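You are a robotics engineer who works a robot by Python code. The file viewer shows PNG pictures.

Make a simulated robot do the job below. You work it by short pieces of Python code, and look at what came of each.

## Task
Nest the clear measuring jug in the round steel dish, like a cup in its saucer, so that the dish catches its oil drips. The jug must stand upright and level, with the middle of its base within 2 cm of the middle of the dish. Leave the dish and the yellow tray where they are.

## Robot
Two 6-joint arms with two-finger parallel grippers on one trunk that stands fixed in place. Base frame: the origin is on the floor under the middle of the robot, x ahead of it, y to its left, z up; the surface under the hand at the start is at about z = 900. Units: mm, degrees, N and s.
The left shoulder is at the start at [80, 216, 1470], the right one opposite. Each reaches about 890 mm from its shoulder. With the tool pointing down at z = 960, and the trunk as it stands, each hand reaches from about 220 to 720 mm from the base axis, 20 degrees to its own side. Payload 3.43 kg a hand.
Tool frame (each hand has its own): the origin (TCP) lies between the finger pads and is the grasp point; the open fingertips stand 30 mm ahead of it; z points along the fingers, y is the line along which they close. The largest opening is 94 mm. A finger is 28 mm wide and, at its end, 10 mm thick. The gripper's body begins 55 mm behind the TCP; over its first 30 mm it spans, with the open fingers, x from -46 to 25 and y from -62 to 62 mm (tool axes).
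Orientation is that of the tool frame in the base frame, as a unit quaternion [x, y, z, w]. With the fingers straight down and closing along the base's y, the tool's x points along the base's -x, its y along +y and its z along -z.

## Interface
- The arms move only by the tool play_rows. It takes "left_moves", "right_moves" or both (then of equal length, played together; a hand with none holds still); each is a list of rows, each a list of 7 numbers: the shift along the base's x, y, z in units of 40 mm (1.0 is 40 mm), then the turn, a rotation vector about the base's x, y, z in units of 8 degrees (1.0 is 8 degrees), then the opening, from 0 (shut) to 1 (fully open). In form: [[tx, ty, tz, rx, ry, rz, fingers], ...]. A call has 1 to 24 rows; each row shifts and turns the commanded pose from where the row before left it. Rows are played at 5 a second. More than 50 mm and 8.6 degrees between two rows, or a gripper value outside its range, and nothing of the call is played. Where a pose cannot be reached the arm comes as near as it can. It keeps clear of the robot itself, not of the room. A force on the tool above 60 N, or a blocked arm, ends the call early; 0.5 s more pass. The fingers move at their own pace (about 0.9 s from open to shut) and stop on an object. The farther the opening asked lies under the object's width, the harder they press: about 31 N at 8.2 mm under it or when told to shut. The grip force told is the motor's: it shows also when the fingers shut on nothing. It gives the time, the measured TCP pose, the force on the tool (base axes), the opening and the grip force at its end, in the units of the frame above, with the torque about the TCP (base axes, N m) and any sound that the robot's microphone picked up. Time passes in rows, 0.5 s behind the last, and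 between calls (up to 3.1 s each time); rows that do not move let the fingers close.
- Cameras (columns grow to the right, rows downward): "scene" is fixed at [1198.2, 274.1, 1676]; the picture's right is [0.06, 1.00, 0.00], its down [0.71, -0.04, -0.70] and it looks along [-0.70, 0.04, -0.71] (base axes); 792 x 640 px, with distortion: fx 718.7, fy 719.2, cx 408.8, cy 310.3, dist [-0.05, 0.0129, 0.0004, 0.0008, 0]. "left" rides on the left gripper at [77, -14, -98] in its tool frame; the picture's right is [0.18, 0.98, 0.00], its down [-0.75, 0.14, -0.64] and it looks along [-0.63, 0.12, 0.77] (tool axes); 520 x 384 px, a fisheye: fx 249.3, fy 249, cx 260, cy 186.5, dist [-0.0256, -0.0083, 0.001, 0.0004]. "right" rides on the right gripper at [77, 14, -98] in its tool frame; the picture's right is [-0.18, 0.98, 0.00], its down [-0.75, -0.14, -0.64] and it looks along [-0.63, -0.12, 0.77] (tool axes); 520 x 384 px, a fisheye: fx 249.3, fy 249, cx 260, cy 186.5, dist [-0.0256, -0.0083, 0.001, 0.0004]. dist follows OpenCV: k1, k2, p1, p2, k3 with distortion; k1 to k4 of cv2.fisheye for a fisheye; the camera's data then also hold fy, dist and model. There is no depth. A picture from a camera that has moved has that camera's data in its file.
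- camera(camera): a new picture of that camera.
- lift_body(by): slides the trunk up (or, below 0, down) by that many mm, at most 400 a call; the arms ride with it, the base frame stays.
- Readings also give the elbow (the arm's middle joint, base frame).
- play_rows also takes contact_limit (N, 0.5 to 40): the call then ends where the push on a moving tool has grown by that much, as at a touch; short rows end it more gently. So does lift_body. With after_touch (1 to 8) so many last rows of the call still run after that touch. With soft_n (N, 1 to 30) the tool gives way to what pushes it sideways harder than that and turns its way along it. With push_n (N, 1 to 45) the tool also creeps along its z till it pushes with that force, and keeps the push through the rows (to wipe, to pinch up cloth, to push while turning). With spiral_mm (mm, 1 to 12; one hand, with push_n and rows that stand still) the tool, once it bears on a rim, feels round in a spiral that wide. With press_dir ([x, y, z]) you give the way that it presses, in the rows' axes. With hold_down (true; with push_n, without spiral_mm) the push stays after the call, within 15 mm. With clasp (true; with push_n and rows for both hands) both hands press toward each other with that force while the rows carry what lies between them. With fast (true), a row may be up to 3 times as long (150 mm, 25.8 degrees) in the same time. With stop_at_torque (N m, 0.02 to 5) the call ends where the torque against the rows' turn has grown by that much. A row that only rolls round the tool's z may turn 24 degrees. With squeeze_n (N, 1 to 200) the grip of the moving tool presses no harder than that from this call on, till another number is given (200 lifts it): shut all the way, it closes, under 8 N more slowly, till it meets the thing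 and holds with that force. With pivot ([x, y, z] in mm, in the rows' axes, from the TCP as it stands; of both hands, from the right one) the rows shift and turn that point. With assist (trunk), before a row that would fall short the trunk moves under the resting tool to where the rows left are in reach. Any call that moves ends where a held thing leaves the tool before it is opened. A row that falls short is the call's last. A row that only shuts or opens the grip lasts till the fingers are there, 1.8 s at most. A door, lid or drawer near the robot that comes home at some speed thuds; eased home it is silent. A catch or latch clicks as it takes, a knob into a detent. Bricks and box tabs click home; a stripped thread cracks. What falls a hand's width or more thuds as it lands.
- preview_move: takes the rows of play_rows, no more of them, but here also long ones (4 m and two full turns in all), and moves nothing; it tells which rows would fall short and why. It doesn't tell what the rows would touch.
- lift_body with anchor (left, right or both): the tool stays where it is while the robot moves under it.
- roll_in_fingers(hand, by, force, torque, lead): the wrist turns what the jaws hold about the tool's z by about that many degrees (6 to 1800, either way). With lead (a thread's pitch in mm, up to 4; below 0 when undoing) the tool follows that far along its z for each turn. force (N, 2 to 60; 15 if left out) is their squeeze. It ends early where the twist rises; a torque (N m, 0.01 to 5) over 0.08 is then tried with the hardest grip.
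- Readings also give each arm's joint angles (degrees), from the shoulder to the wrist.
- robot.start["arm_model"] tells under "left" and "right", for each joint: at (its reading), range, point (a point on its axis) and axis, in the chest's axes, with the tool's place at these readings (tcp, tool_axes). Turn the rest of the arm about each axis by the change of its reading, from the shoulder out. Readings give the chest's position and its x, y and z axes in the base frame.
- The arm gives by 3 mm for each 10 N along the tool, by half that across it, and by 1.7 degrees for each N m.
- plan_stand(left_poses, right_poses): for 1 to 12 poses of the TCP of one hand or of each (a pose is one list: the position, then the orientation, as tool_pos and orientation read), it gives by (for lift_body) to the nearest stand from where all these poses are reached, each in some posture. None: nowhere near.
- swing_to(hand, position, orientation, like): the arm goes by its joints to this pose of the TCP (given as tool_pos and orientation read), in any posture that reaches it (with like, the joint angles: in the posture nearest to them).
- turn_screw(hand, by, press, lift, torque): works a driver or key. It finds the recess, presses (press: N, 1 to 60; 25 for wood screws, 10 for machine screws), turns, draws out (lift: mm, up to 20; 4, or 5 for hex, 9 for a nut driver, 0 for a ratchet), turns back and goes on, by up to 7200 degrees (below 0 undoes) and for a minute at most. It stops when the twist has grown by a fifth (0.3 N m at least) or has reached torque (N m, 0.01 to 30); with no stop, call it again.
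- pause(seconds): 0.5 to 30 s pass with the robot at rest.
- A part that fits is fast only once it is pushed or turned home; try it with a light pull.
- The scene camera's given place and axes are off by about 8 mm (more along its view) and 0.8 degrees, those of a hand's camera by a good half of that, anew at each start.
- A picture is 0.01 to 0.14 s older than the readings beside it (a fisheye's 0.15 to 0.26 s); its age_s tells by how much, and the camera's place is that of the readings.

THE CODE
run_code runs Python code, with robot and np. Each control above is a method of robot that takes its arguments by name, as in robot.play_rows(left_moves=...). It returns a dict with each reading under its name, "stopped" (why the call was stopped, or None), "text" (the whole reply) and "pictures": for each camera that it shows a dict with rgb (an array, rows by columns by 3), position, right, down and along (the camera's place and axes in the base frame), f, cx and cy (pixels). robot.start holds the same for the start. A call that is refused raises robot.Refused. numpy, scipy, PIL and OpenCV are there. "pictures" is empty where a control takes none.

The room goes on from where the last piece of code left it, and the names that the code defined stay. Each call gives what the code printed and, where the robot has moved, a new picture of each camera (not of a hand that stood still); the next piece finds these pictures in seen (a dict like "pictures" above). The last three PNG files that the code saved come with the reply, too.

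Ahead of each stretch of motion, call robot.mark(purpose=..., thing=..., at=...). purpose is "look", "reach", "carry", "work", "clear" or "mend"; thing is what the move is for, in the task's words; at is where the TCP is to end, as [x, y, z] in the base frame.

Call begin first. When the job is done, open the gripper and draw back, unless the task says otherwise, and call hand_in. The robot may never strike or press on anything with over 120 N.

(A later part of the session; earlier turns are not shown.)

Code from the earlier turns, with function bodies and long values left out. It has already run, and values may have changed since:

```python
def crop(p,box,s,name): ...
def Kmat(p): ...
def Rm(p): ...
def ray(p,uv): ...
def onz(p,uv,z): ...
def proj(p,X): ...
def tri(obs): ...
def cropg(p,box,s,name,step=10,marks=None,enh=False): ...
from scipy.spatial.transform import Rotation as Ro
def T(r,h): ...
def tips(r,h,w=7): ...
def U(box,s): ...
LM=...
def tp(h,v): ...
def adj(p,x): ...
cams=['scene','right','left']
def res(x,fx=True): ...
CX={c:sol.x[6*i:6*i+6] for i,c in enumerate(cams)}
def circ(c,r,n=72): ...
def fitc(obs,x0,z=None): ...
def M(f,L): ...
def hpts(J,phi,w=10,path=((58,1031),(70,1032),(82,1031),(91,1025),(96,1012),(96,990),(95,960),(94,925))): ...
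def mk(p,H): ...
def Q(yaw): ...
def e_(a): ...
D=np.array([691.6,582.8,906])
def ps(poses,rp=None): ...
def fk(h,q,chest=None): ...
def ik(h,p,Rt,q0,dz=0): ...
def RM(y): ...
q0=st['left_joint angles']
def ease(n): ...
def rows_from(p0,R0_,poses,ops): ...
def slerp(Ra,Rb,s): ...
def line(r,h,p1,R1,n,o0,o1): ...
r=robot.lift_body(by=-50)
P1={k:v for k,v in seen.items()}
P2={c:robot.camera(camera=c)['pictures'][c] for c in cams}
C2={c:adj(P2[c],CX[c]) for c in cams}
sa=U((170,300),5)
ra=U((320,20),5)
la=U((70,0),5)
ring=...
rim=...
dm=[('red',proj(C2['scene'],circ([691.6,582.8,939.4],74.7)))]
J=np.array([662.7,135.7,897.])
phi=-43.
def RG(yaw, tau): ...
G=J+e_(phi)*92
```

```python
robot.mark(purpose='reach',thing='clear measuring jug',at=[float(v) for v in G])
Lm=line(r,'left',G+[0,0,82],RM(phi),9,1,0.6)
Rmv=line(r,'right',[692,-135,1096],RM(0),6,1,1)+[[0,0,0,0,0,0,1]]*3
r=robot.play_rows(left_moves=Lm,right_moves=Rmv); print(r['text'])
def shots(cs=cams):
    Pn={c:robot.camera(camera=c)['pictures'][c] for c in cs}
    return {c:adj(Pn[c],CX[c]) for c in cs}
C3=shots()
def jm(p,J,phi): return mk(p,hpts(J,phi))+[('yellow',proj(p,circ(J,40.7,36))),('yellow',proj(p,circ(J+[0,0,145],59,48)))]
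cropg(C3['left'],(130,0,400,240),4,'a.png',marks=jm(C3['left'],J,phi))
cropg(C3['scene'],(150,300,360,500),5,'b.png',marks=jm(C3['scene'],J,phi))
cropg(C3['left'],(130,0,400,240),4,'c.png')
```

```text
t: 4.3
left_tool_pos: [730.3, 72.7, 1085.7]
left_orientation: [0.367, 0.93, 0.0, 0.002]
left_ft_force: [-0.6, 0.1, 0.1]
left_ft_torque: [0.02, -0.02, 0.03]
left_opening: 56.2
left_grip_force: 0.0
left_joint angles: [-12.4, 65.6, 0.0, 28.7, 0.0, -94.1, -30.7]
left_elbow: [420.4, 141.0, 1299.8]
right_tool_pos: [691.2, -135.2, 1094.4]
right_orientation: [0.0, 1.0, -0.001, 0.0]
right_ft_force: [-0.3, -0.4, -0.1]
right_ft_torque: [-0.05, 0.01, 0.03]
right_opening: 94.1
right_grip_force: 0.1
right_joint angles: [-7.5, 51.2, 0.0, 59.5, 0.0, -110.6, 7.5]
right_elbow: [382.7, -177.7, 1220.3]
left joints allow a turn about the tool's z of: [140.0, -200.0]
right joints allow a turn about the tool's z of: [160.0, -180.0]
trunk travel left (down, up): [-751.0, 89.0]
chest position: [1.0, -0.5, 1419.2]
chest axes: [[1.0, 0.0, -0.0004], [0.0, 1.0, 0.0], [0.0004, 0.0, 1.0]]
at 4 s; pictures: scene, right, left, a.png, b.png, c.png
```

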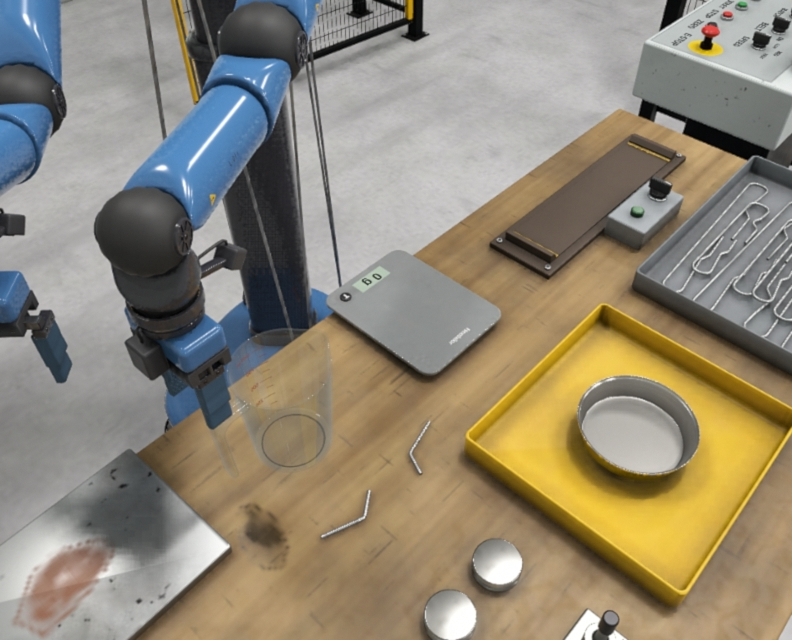

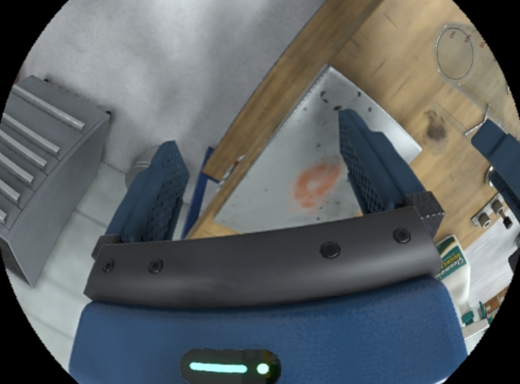

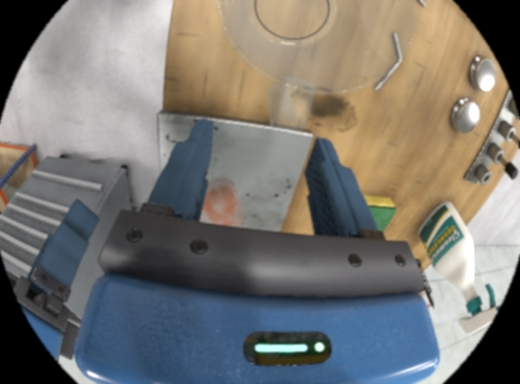

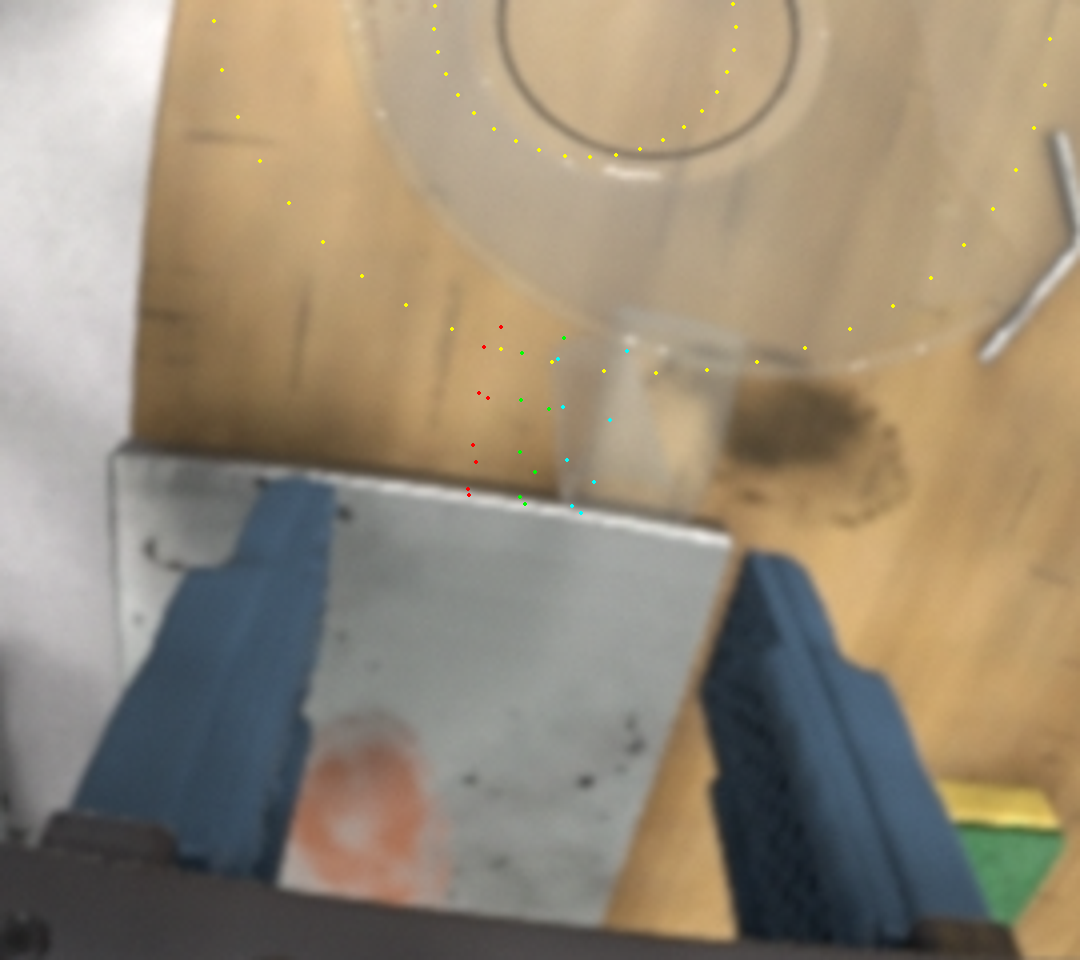

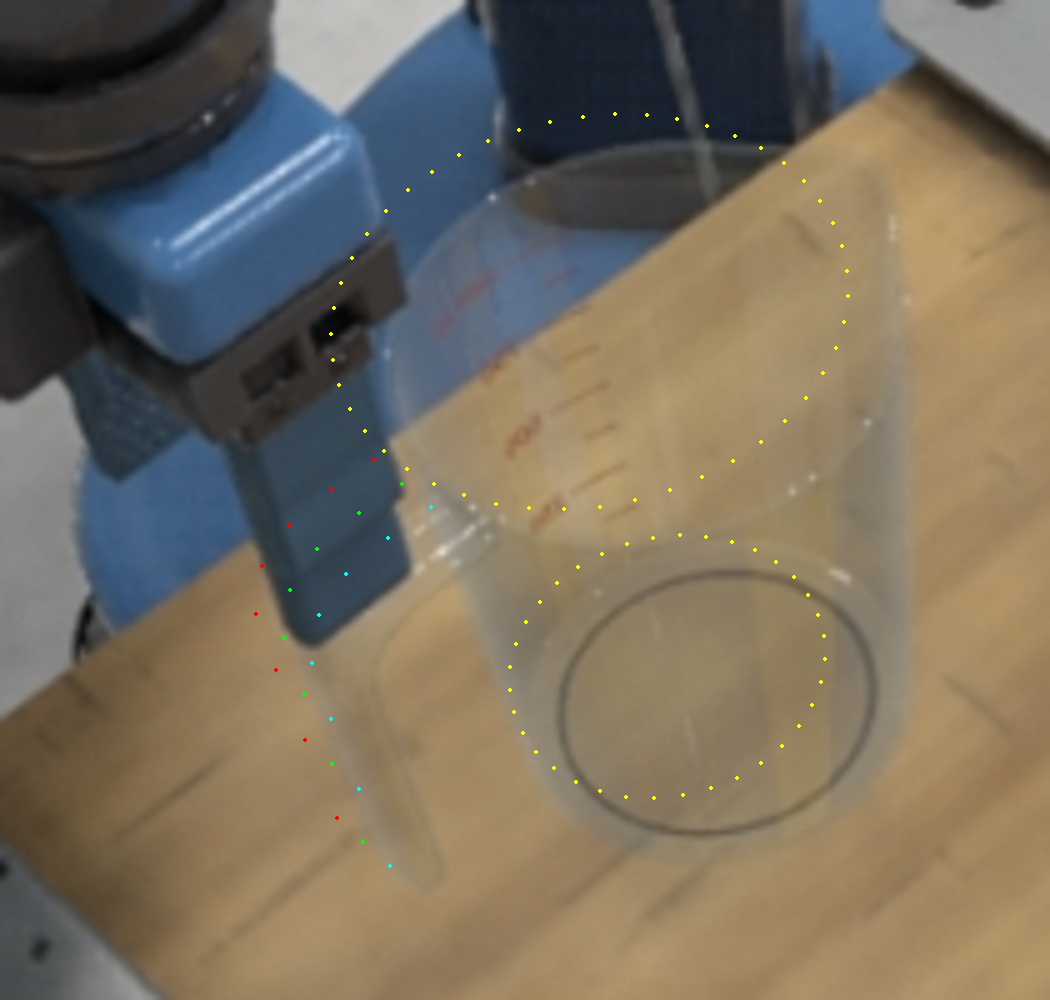

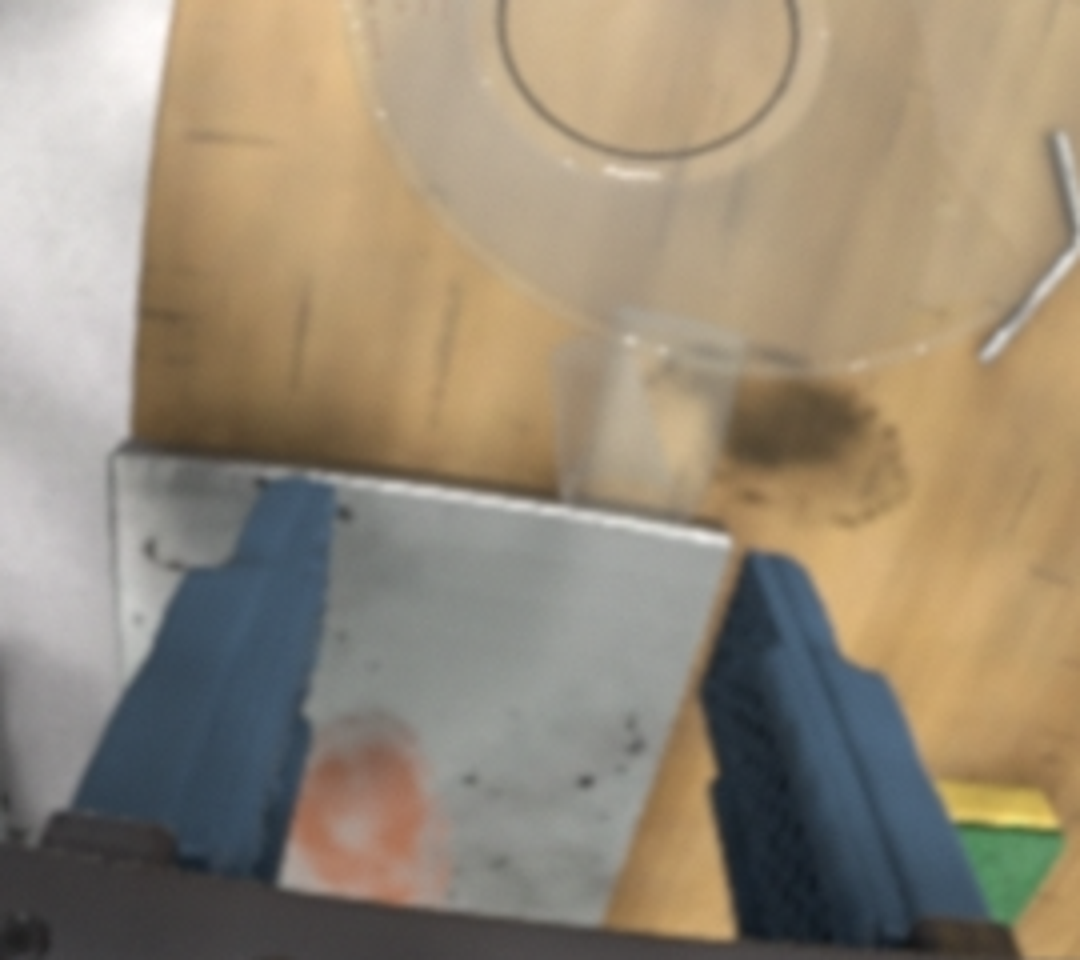

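```python
from scipy.ndimage import map_coordinates, gaussian_filter
from scipy.optimize import minimize
def ringfit(p,c0,z=897,rad=40.7):
    g=p['rgb'].astype(float).mean(2); dg=gaussian_filter(g,0.7)-gaussian_filter(g,2.0)
    def f(x):
        uv=proj(p,circ([x[0],x[1],z],rad,120)); ok=(uv[:,1]>2)&(uv[:,1]<g.shape[0]-2)&(uv[:,0]>2)&(uv[:,0]<g.shape[1]-2)
        return np.clip(map_coordinates(dg,[uv[ok,1],uv[ok,0]],order=1),-8,8).mean()
    best=min(((f([c0[0]+a,c0[1]+b]),c0[0]+a,c0[1]+b) for a in np.arange(-20,21,1.5) for b in np.arange(-20,21,1.5)))
    s=minimize(f,best[1:],method='Nelder-Mead',options=dict(initial_simplex=np.array(best[1:])+np.array([[0,0],[1,0],[0,1]])));return s.x.round(1),round(s.fun,1)
for c in cams: print('before',c,ringfit(C3[c],[672,148]))
r=robot.pause(seconds=1.0); print(r['t'])
C4=shots()
for c in cams: print('after',c,ringfit(C4[c],[672,148]))
cropg(C4['left'],(230,50,350,170),9,'a.png',enh=True)
cropg(C4['right'],(400,0,520,150),7,'b.png')
```

```text
before scene (array([674.3, 149.5]), np.float64(-6.8))
before right (array([673.6, 150.6]), np.float64(-6.3))
before left (array([671.5, 150.5]), np.float64(-8.0))
5.3
after scene (array([674.3, 149.5]), np.float64(-6.8))
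after right (array([673.7, 150.2]), np.float64(-6.4))
after left (array([671.5, 150.5]), np.float64(-8.0))
at 5 s; pictures: scene, a.png, b.png
```

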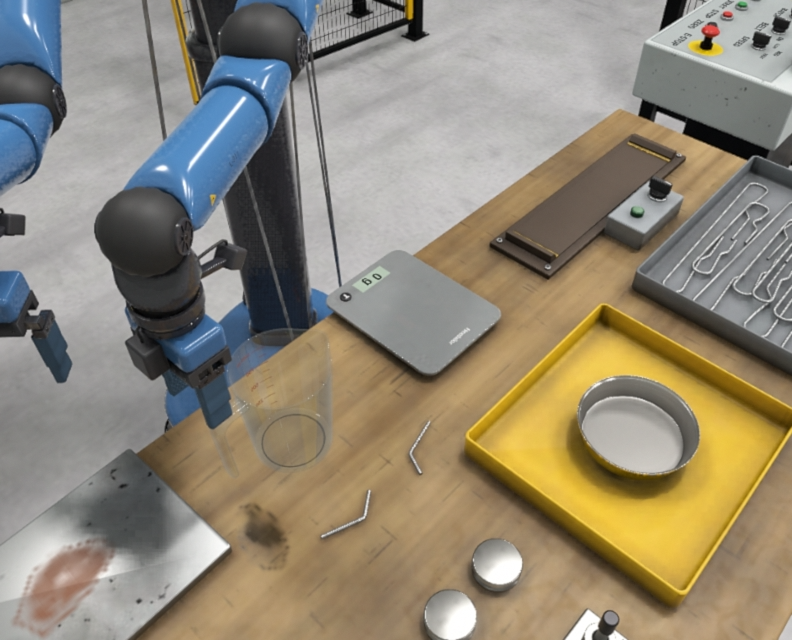

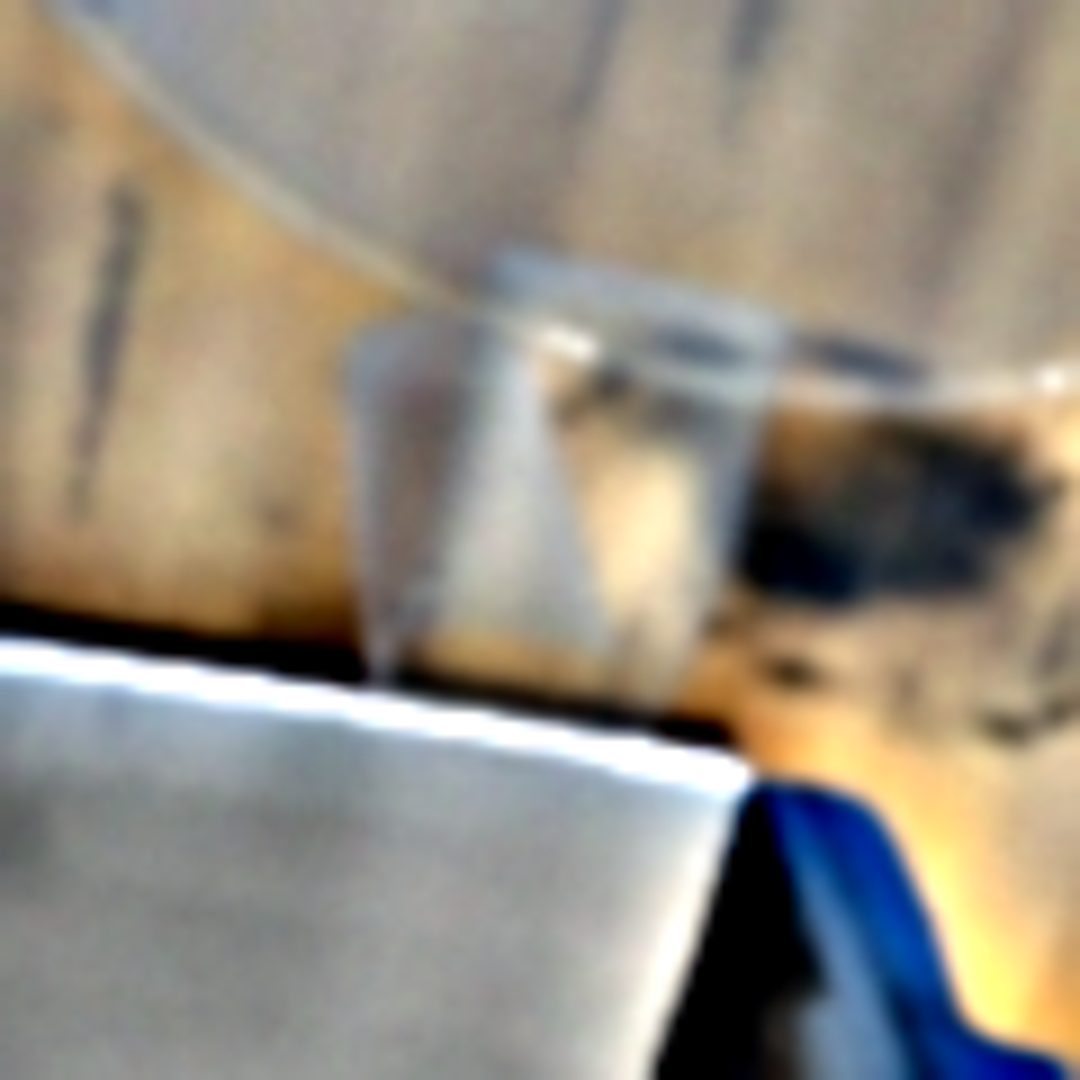

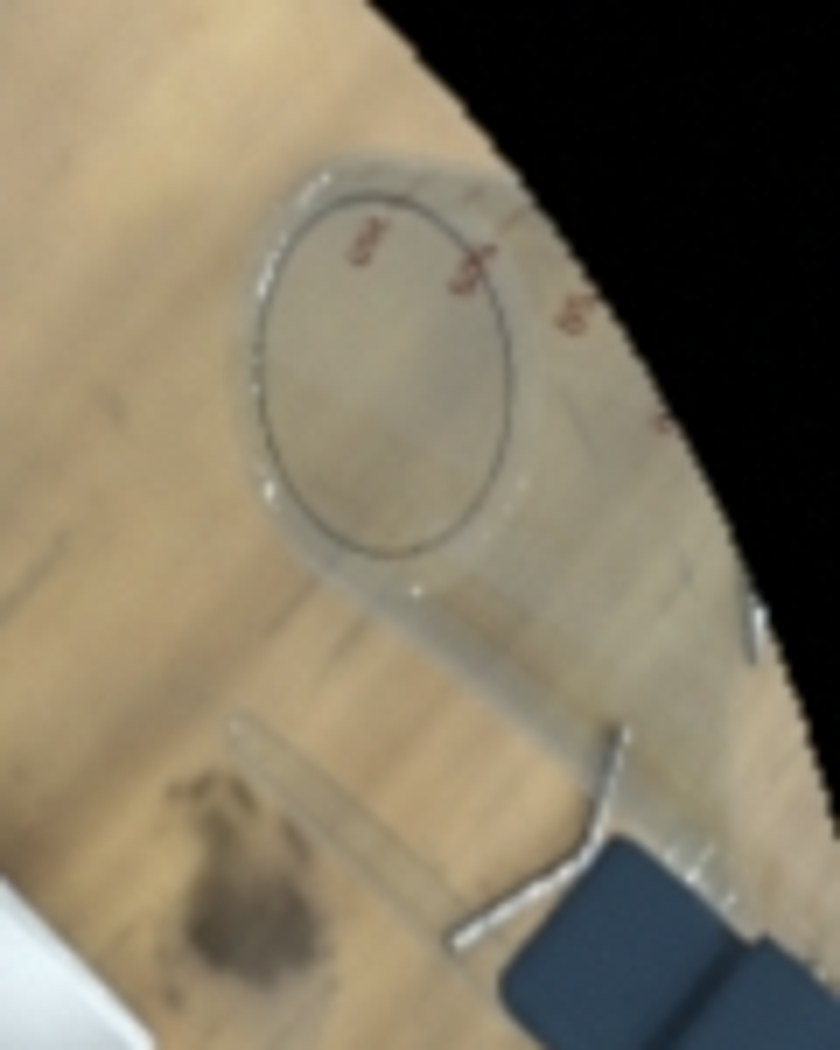

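```python
lb=U((230,50),9); rb=U((400,0),7); sb=U((150,300),5); lc=U((130,0),4)
p_,R_=T(r,'left')
def tool(X): return ((X-p_)@R_).round(1)
for n,uv,z in [('rootL',lb(485,270),1032),('rootR',lb(790,330),1032),('midL',lb(435,560),1032),('midR',lb(715,600),1032),('tipL',lb(348,350),926),('tipR',lb(540,370),926)]:
    X=onz(C4['left'],uv,z); print(n,X.round(1),tool(X))
print('tip',tri([(C4['scene'],sb(425,880)),(C4['right'],rb(236,725)),(C4['left'],lb(440,345))]))
rimL=[(C4['left'],M(lc,[(350,20),(381,115),(430,205),(520,285),(630,340),(740,368),(855,366),(921,350)]))]
print(fitc(rimL,[672,150,1042,59],1042))
J=np.array([672.8,150.,897.]);phi=-43.
print('axis in tool',tool(J))
cropg(C4['left'],(200,20,360,180),6,'a.png',marks=jm(C4['left'],J,phi))
cropg(C4['scene'],(190,320,340,490),6,'b.png',marks=jm(C4['scene'],J,phi))
cropg(C4['right'],(400,0,520,150),7,'c.png',marks=jm(C4['right'],J,phi))
G=J+e_(phi)*92; G[2]=1005
for dz in (-110,-120,-130): print(dz,ik('left',G,RM(phi),q0,dz))
```

```text
rootL [[ 706.3  104.6 1032. ]] [[39.4  7.  53.6]]
rootR [[ 720.8  121.1 1032. ]] [[40.1 29.  53.6]]
midL [[ 723.7   90.2 1032. ]] [[16.9  8.4 53.7]]
midR [[ 737.1  106.5 1032. ]] [[18.2 29.4 53.7]]
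tipL [[736.4  78.7 926. ]] [[-1.000e-01  8.600e+00  1.597e+02]]
tipR [[750.4  96.9 926. ]] [[  2.1  31.5 159.7]]
tip (array([741.7,  88.1, 924.6]), [0.5, 0.6, 0.3])
(array([ 671.6,  151.5, 1042. ,   58.6]), np.float64(0.24))
axis in tool [ 95.1  17.2 188.5]
-110 (array([-10.9,  71.6,   0. ,  12.5,   0. , -83.4, -32.1]), 3.2)
-120 (array([-10.9,  72.4,   0. ,  12.5,   0. , -84.5, -32.1]), 1.7)
-130 (array([-10.9,  73.2,   0. ,  12.5,   0. , -85.7, -32.1]), 0.3)
at 5 s; pictures: a.png, b.png, c.png
```

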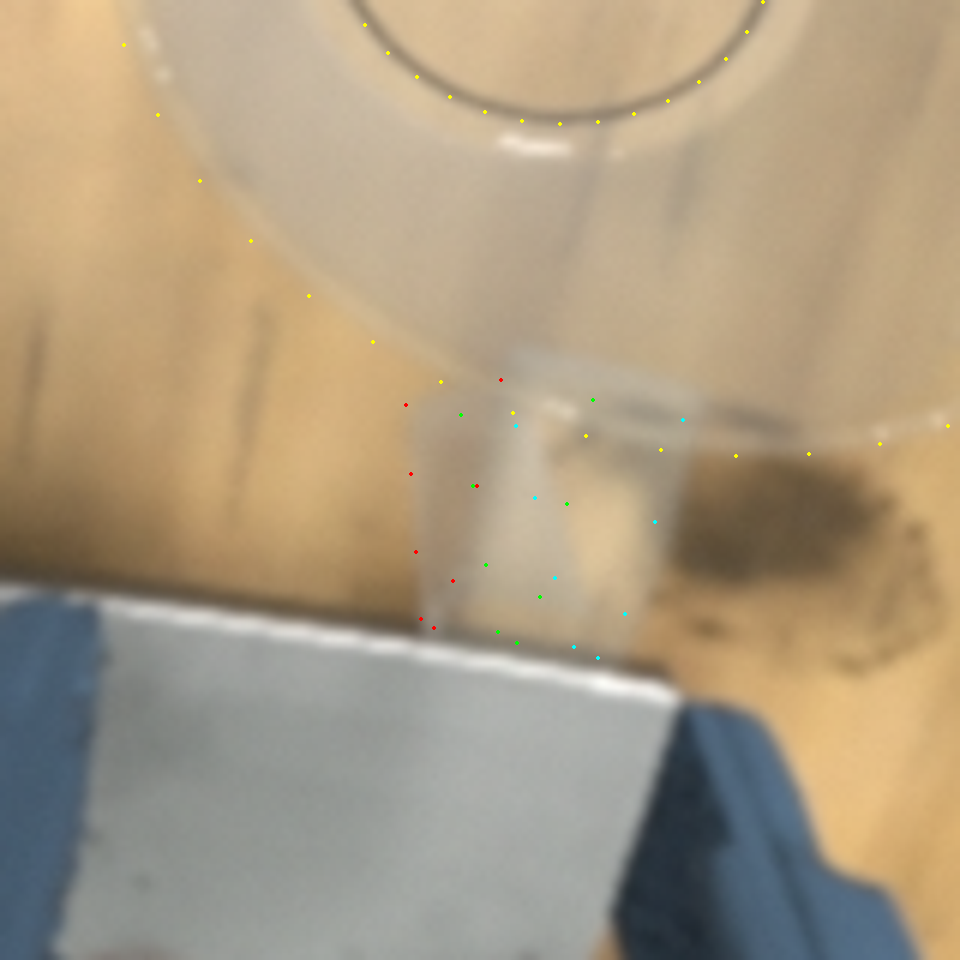

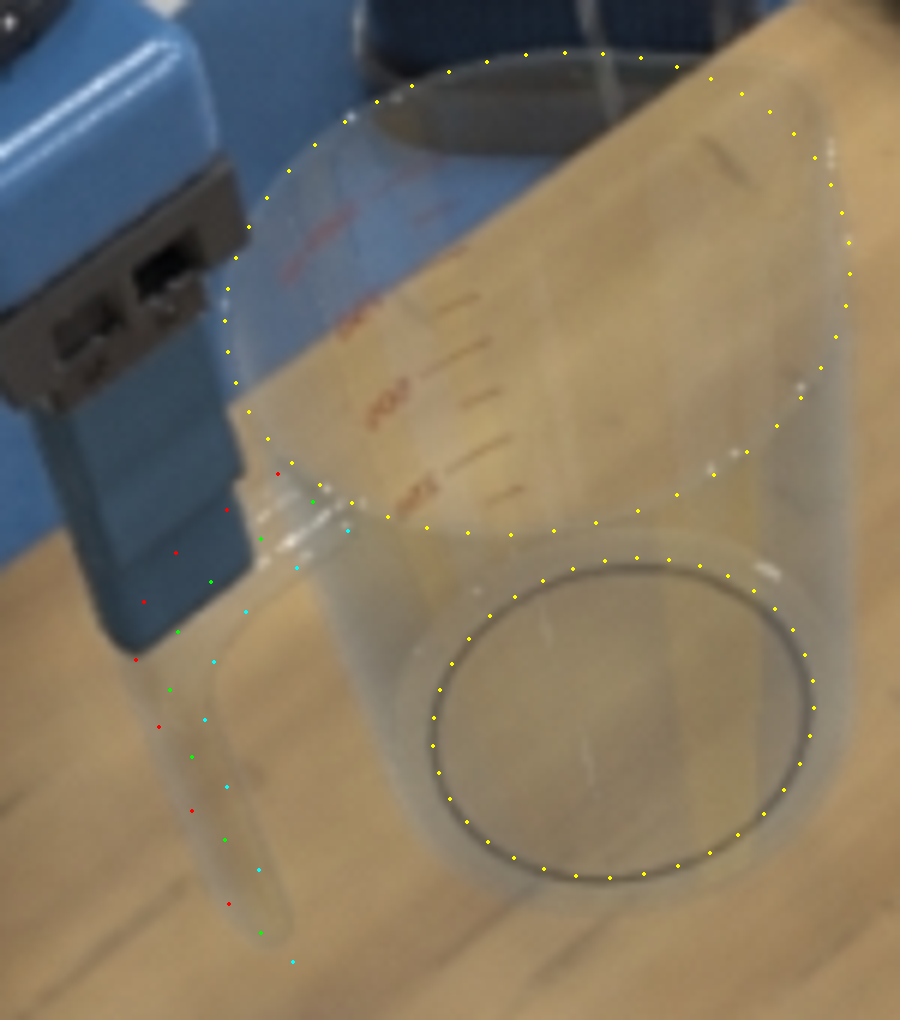

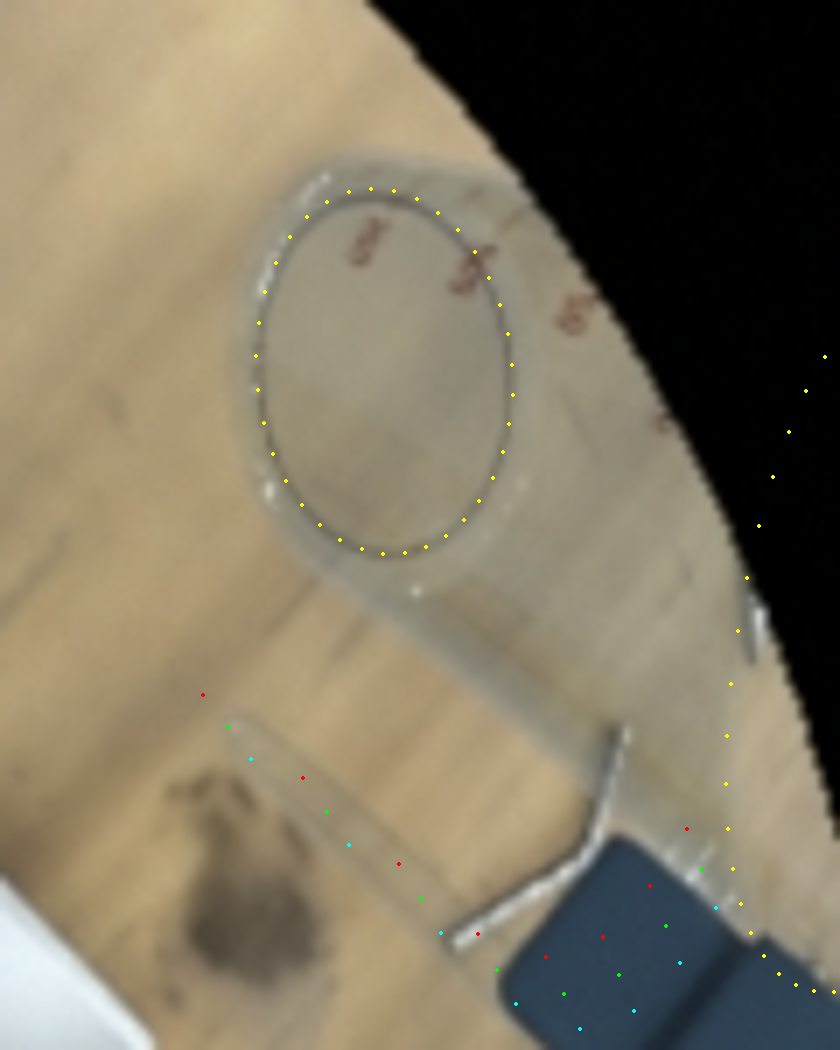

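```python
J=np.array([672.0,150.8,897.]);phi=-41.7;tau=6
G=J+e_(phi)*92; G[2]=1005
print(G)
for zz in (1075,1065,1055):
    dz=-50-(zz-1005)
    print(zz,dz,ik('left',G,RG(phi,tau),q0,dz))
    for a in (-110,-117,-125):
        d=D+e_(a)*92; d[2]=1011
        print('  ',a,ik('left',d,RG(a,tau),q0,dz),ik('left',d+[0,0,65],RG(a,tau),q0,dz))
p0,Ra=T(r,'left')
tg=G.copy();tg[2]=1065
fr=[(.2,.02),(.55,.12),(.85,.35),(1,.68),(1,1)]
poses=[(np.r_[p0[:2]+(tg[:2]-p0[:2])*a,p0[2]+(tg[2]-p0[2])*b],slerp(Ra,RG(phi,tau),a)) for a,b in fr]
Lm=rows_from(p0,Ra,poses,[0.6]*5)
print(robot.preview_move(left_moves=Lm)['text'])
```

```text
[ 740.69071277   89.59880737 1005.        ]
1075 -120 (array([ -9.7,  60.7,   0. ,  36.6,   3.2, -92.3, -31.7]), 0.0)
   -110 (array([  27.2,   63.4,    0. ,   32.2,    4.1, -100. , -136.7]), 0.0) (array([  27.2,   65.1,    0. ,   40.3,    4.3, -109.8, -135.9]), 0.0)
   -117 (array([  27.8,   61.1,    0. ,   36.9,    3.5, -102.9, -144.2]), 0.0) (array([  27.8,   63.4,    0. ,   43.9,    3.7, -112.2, -143.5]), 0.0)
   -125 (array([  28.6,   59.3,    0. ,   40.6,    2.8, -105.3, -152.9]), 0.0) (array([  28.6,   62. ,    0. ,   46.9,    2.9, -114.2, -152.5]), 0.0)
1065 -110 (array([ -9.7,  60.7,   0. ,  34.8,   3.2, -90.5, -31.8]), 0.0)
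   -110 (array([  27.2,   63.6,    0. ,   30.1,    4.1,  -98. , -136.8]), 0.0) (array([  27.2,   64.6,    0. ,   39.5,    4.3, -108.5, -136. ]), 0.0)
   -117 (array([  27.8,   61.1,    0. ,   35.2,    3.5, -101.2, -144.3]), 0.0) (array([  27.8,   62.9,    0. ,   43.2,    3.7, -110.9, -143.6]), 0.0)
   -125 (array([  28.6,   59.2,    0. ,   39.1,    2.7, -103.6, -153. ]), 0.0) (array([  28.6,   61.4,    0. ,   46.2,    2.9, -113. , -152.5]), 0.0)
1055 -100 (array([ -9.7,  60.9,   0. ,  32.7,   3.2, -88.5, -31.9]), 0.0)
   -110 (array([  27.2,   64. ,    0. ,   27.4,    4.1,  -95.8, -137. ]), 0.0) (array([  27.2,   64.2,    0. ,   38.6,    4.3, -107.2, -136.1]), 0.0)
   -117 (array([  27.8,   61.2,    0. ,   33.2,    3.5,  -99.3, -144.4]), 0.0) (array([  27.8,   62.4,    0. ,   42.3,    3.7, -109.6, -143.7]), 0.0)
   -125 (array([  28.6,   59.1,    0. ,   37.4,    2.7, -101.9, -153.1]), 0.0) (array([  28.6,   60.9,    0. ,   45.4,    2.9, -111.7, -152.6]), 0.0)
every row is in reach
at 5 s; pictures: scene
```

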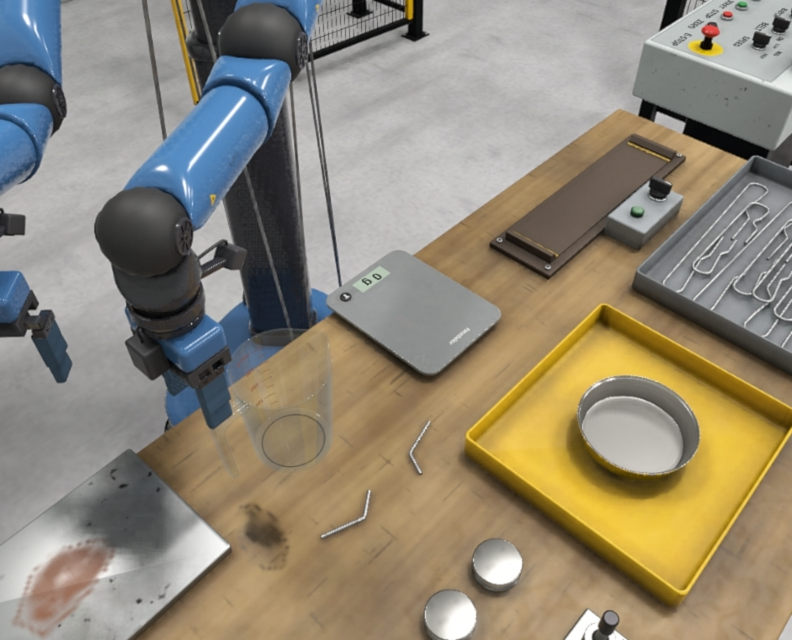

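```python
robot.mark(purpose='reach',thing='clear measuring jug',at=[float(v) for v in G])
r=robot.play_rows(left_moves=Lm); print(r['stopped'],r['left_tool_pos'])
Cq=shots(['scene']); jq=ringfit(Cq['scene'],[674,149])[0]; print(jq)
if r['stopped'] is None and np.hypot(*(jq-[674.3,149.5]))<3:
    r=robot.lift_body(by=float(1005-r['left_tool_pos'][2])); print(r['text'])
C5=shots()
cropg(C5['left'],(130,0,400,260),4,'a.png',marks=jm(C5['left'],J,phi))
cropg(C5['scene'],(150,320,360,520),5,'b.png',marks=jm(C5['scene'],J,phi))
cropg(C5['right'],(340,0,520,200),5,'c.png')
```

```text
None [739.7, 91.3, 1065.7]
[674.3 149.4]
t: 8.1
left_tool_pos: [739.6, 89.5, 1005.2]
left_orientation: [0.356, 0.933, -0.02, 0.048]
left_ft_force: [-0.3, 0.0, -0.7]
left_ft_torque: [-0.01, 0.0, -0.03]
left_opening: 56.2
left_grip_force: 0.1
left_joint angles: [-9.8, 60.7, 0.0, 35.3, 3.3, -90.9, -31.7]
left_elbow: [409.2, 159.2, 1215.2]
right_tool_pos: [692.3, -134.6, 1034.5]
right_orientation: [0.0, 1.0, -0.001, 0.001]
right_ft_force: [-0.3, 0.2, -0.1]
right_ft_torque: [-0.03, -0.01, -0.01]
right_opening: 94.1
right_grip_force: 0.0
right_joint angles: [-7.5, 51.3, 0.0, 59.4, 0.0, -110.7, 7.5]
right_elbow: [380.7, -176.0, 1161.5]
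trunk travel left (down, up): [-690.0, 150.0]
chest position: [1.3, -0.3, 1358.3]
chest axes: [[1.0, 0.0, -0.0001], [0.0, 1.0, 0.0], [0.0001, 0.0, 1.0]]
at 8 s; pictures: scene, right, left, a.png, b.png, c.png
```

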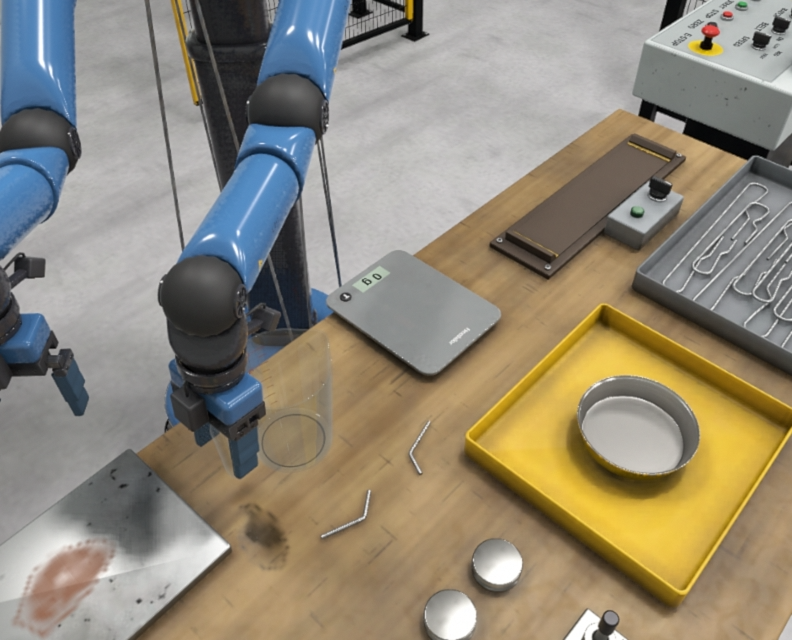

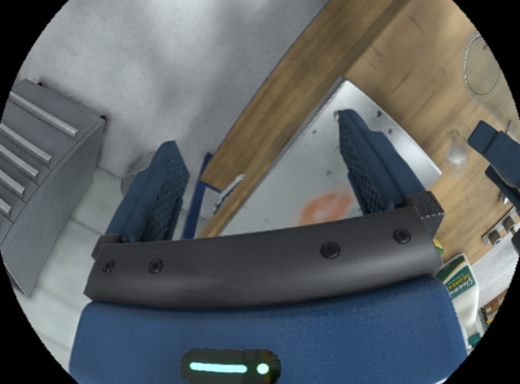

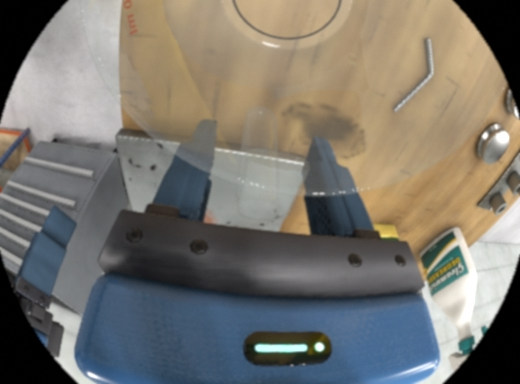

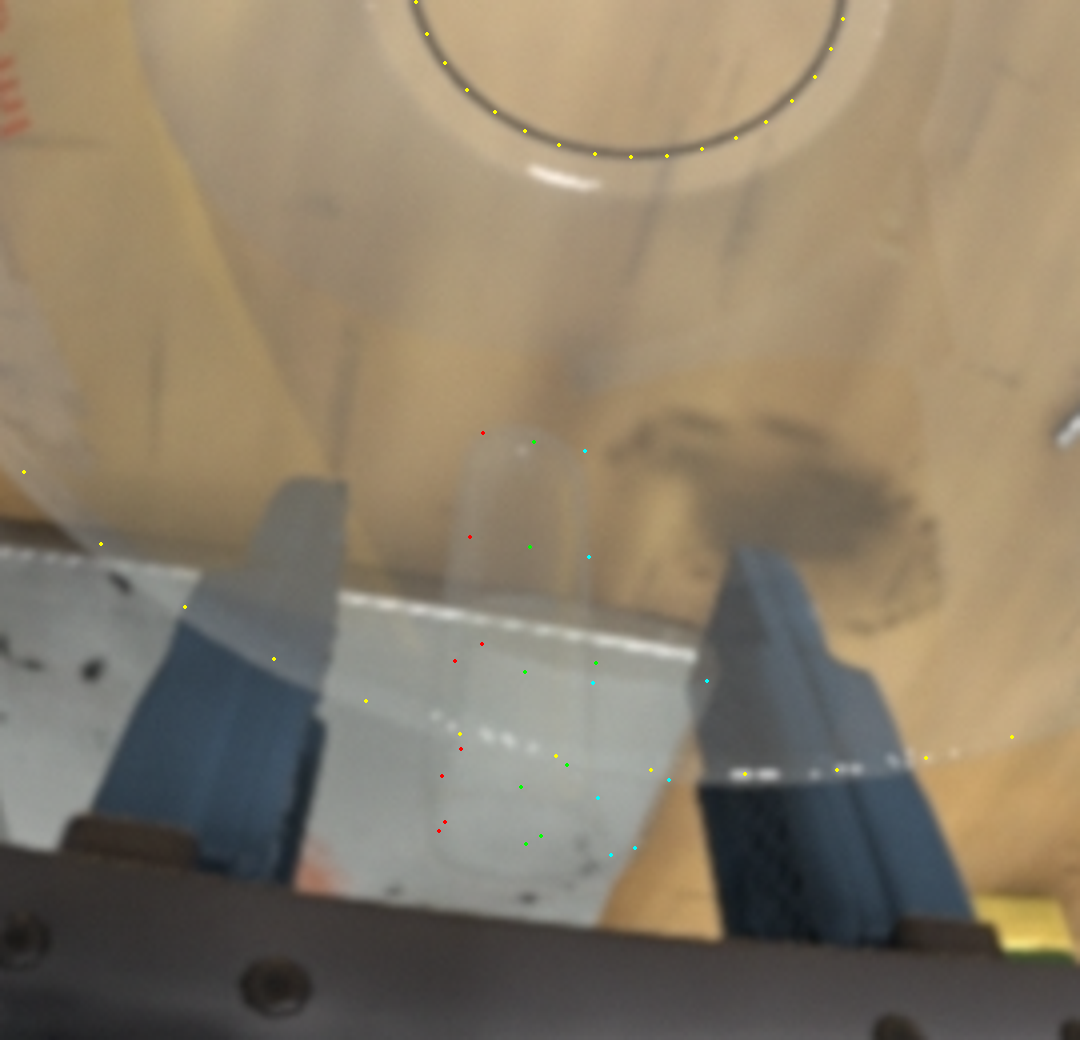

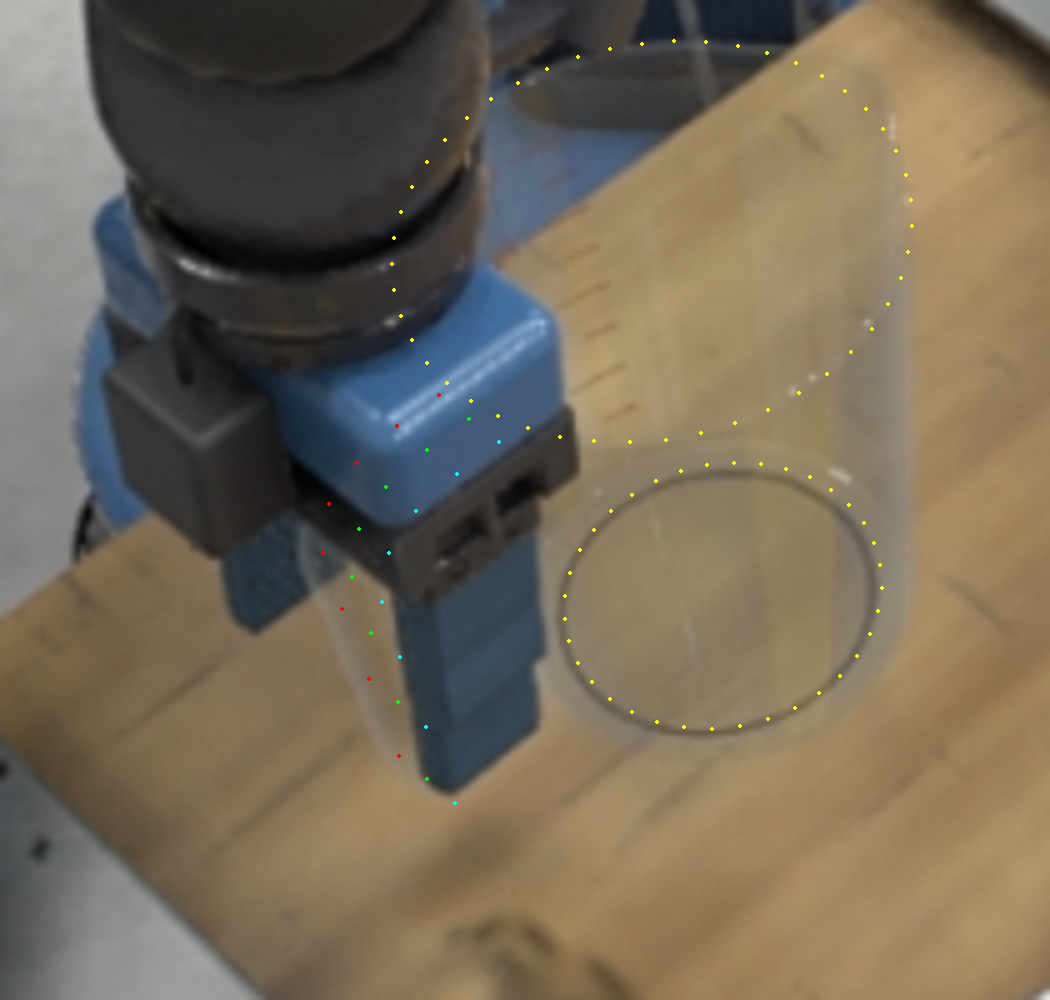

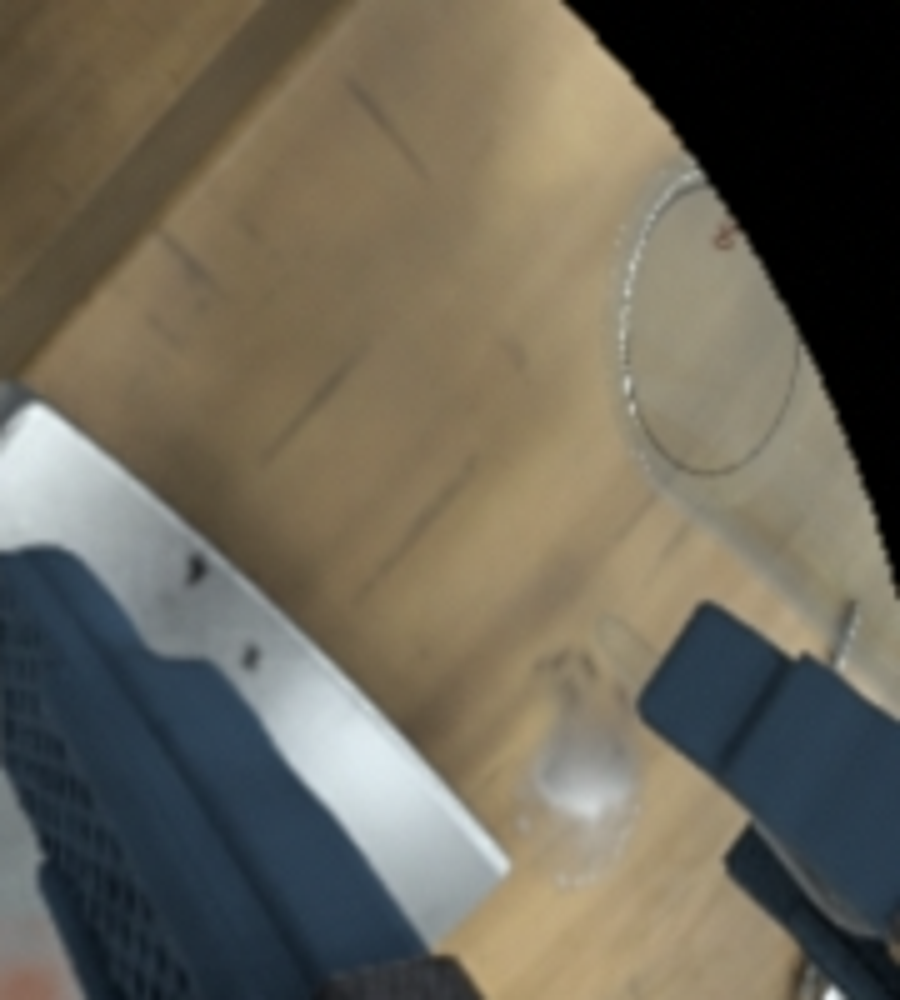

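```python
r=robot.play_rows(left_moves=[[0,0,0,0,0,0,0]]); print(r['text'])
rg=r; C6=shots(['left','scene'])
print(ringfit(C6['scene'],[674,149]),ringfit(C6['left'],[674,149]))
if 14<r['left_opening']<26:
    p0,Ra=T(r,'left')
    robot.mark(purpose='carry',thing='clear measuring jug',at=[650.,501.,1011.])
    r=robot.play_rows(left_moves=line(r,'left',p0+[0,0,68],Ra,5,0,0)); print(r['text'])
    C7=shots()
    p1,Rb=T(r,'left'); Jl=p1+Rb@Ra.T@(J-p0)
    print(Jl)
    cropg(C6['left'],(130,0,400,260),4,'a.png',marks=jm(C6['left'],J,phi))
    cropg(C7['left'],(130,0,400,260),4,'b.png',marks=jm(C7['left'],Jl,phi))
    cropg(C7['scene'],(150,290,360,490),5,'c.png',marks=jm(C7['scene'],Jl,phi))
```

```text
t: 9.7
left_tool_pos: [740.5, 90.7, 1005.5]
left_orientation: [0.356, 0.933, -0.021, 0.047]
left_ft_force: [0.9, 0.7, 0.6]
left_mean force: [0.13, 0.12, 0.17]
left_ft_torque: [-0.04, -0.03, -0.03]
left_opening: 25.4
left_grip_force: 31.1
left_joint angles: [-9.8, 60.7, 0.0, 35.1, 3.4, -90.9, -31.8]
left_elbow: [411.0, 161.0, 1214.5]
right_tool_pos: [691.3, -135.3, 1033.0]
right_orientation: [0.0, 1.0, -0.001, 0.0]
right_ft_force: [0.1, 0.9, 0.2]
right_mean force: [-0.12, 0.04, 0.22]
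right_ft_torque: [-0.05, -0.02, 0.02]
right_opening: 94.1
right_grip_force: 0.0
right_joint angles: [-7.5, 51.2, 0.0, 59.5, 0.0, -110.6, 7.5]
right_elbow: [380.7, -176.0, 1161.5]
left joints allow a turn about the tool's z of: [140.0, -200.0]
trunk travel left (down, up): [-690.0, 150.0]
chest position: [1.8, -0.3, 1358.3]
chest axes: [[1.0, 0.0, -0.0005], [0.0, 1.0, 0.0], [0.0005, 0.0, 1.0]]
(array([682.2, 130.6]), np.float64(-0.8)) (array([684.9, 153.3]), np.float64(-1.2))
t: 11.1
left_tool_pos: [739.1, 89.8, 1073.0]
left_orientation: [0.356, 0.933, -0.021, 0.049]
left_ft_force: [0.4, 0.5, -2.5]
left_ft_torque: [-0.05, -0.12, 0.01]
left_opening: 25.6
left_grip_force: 31.1
left_joint angles: [-9.7, 62.0, 0.0, 44.8, 3.5, -101.7, -31.1]
left_elbow: [412.1, 157.0, 1220.4]
right_tool_pos: [691.5, -135.3, 1032.9]
right_orientation: [0.0, 1.0, -0.001, 0.0]
right_ft_force: [-0.1, -0.7, 0.0]
right_ft_torque: [-0.02, 0.01, -0.02]
right_opening: 94.1
right_grip_force: 0.1
right_joint angles: [-7.5, 51.2, 0.0, 59.5, 0.0, -110.6, 7.5]
right_elbow: [380.7, -176.0, 1161.5]
left joints allow a turn about the tool's z of: [140.0, -200.0]
trunk travel left (down, up): [-690.0, 150.0]
chest position: [1.5, -0.3, 1358.9]
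chest axes: [[1.0, 0.0, -0.0006], [0.0, 1.0, 0.0], [0.0006, 0.0, 1.0]]
[671.00052789 149.7395115  964.1596267 ]
at 11 s; pictures: scene, left, a.png, b.png, c.png
```

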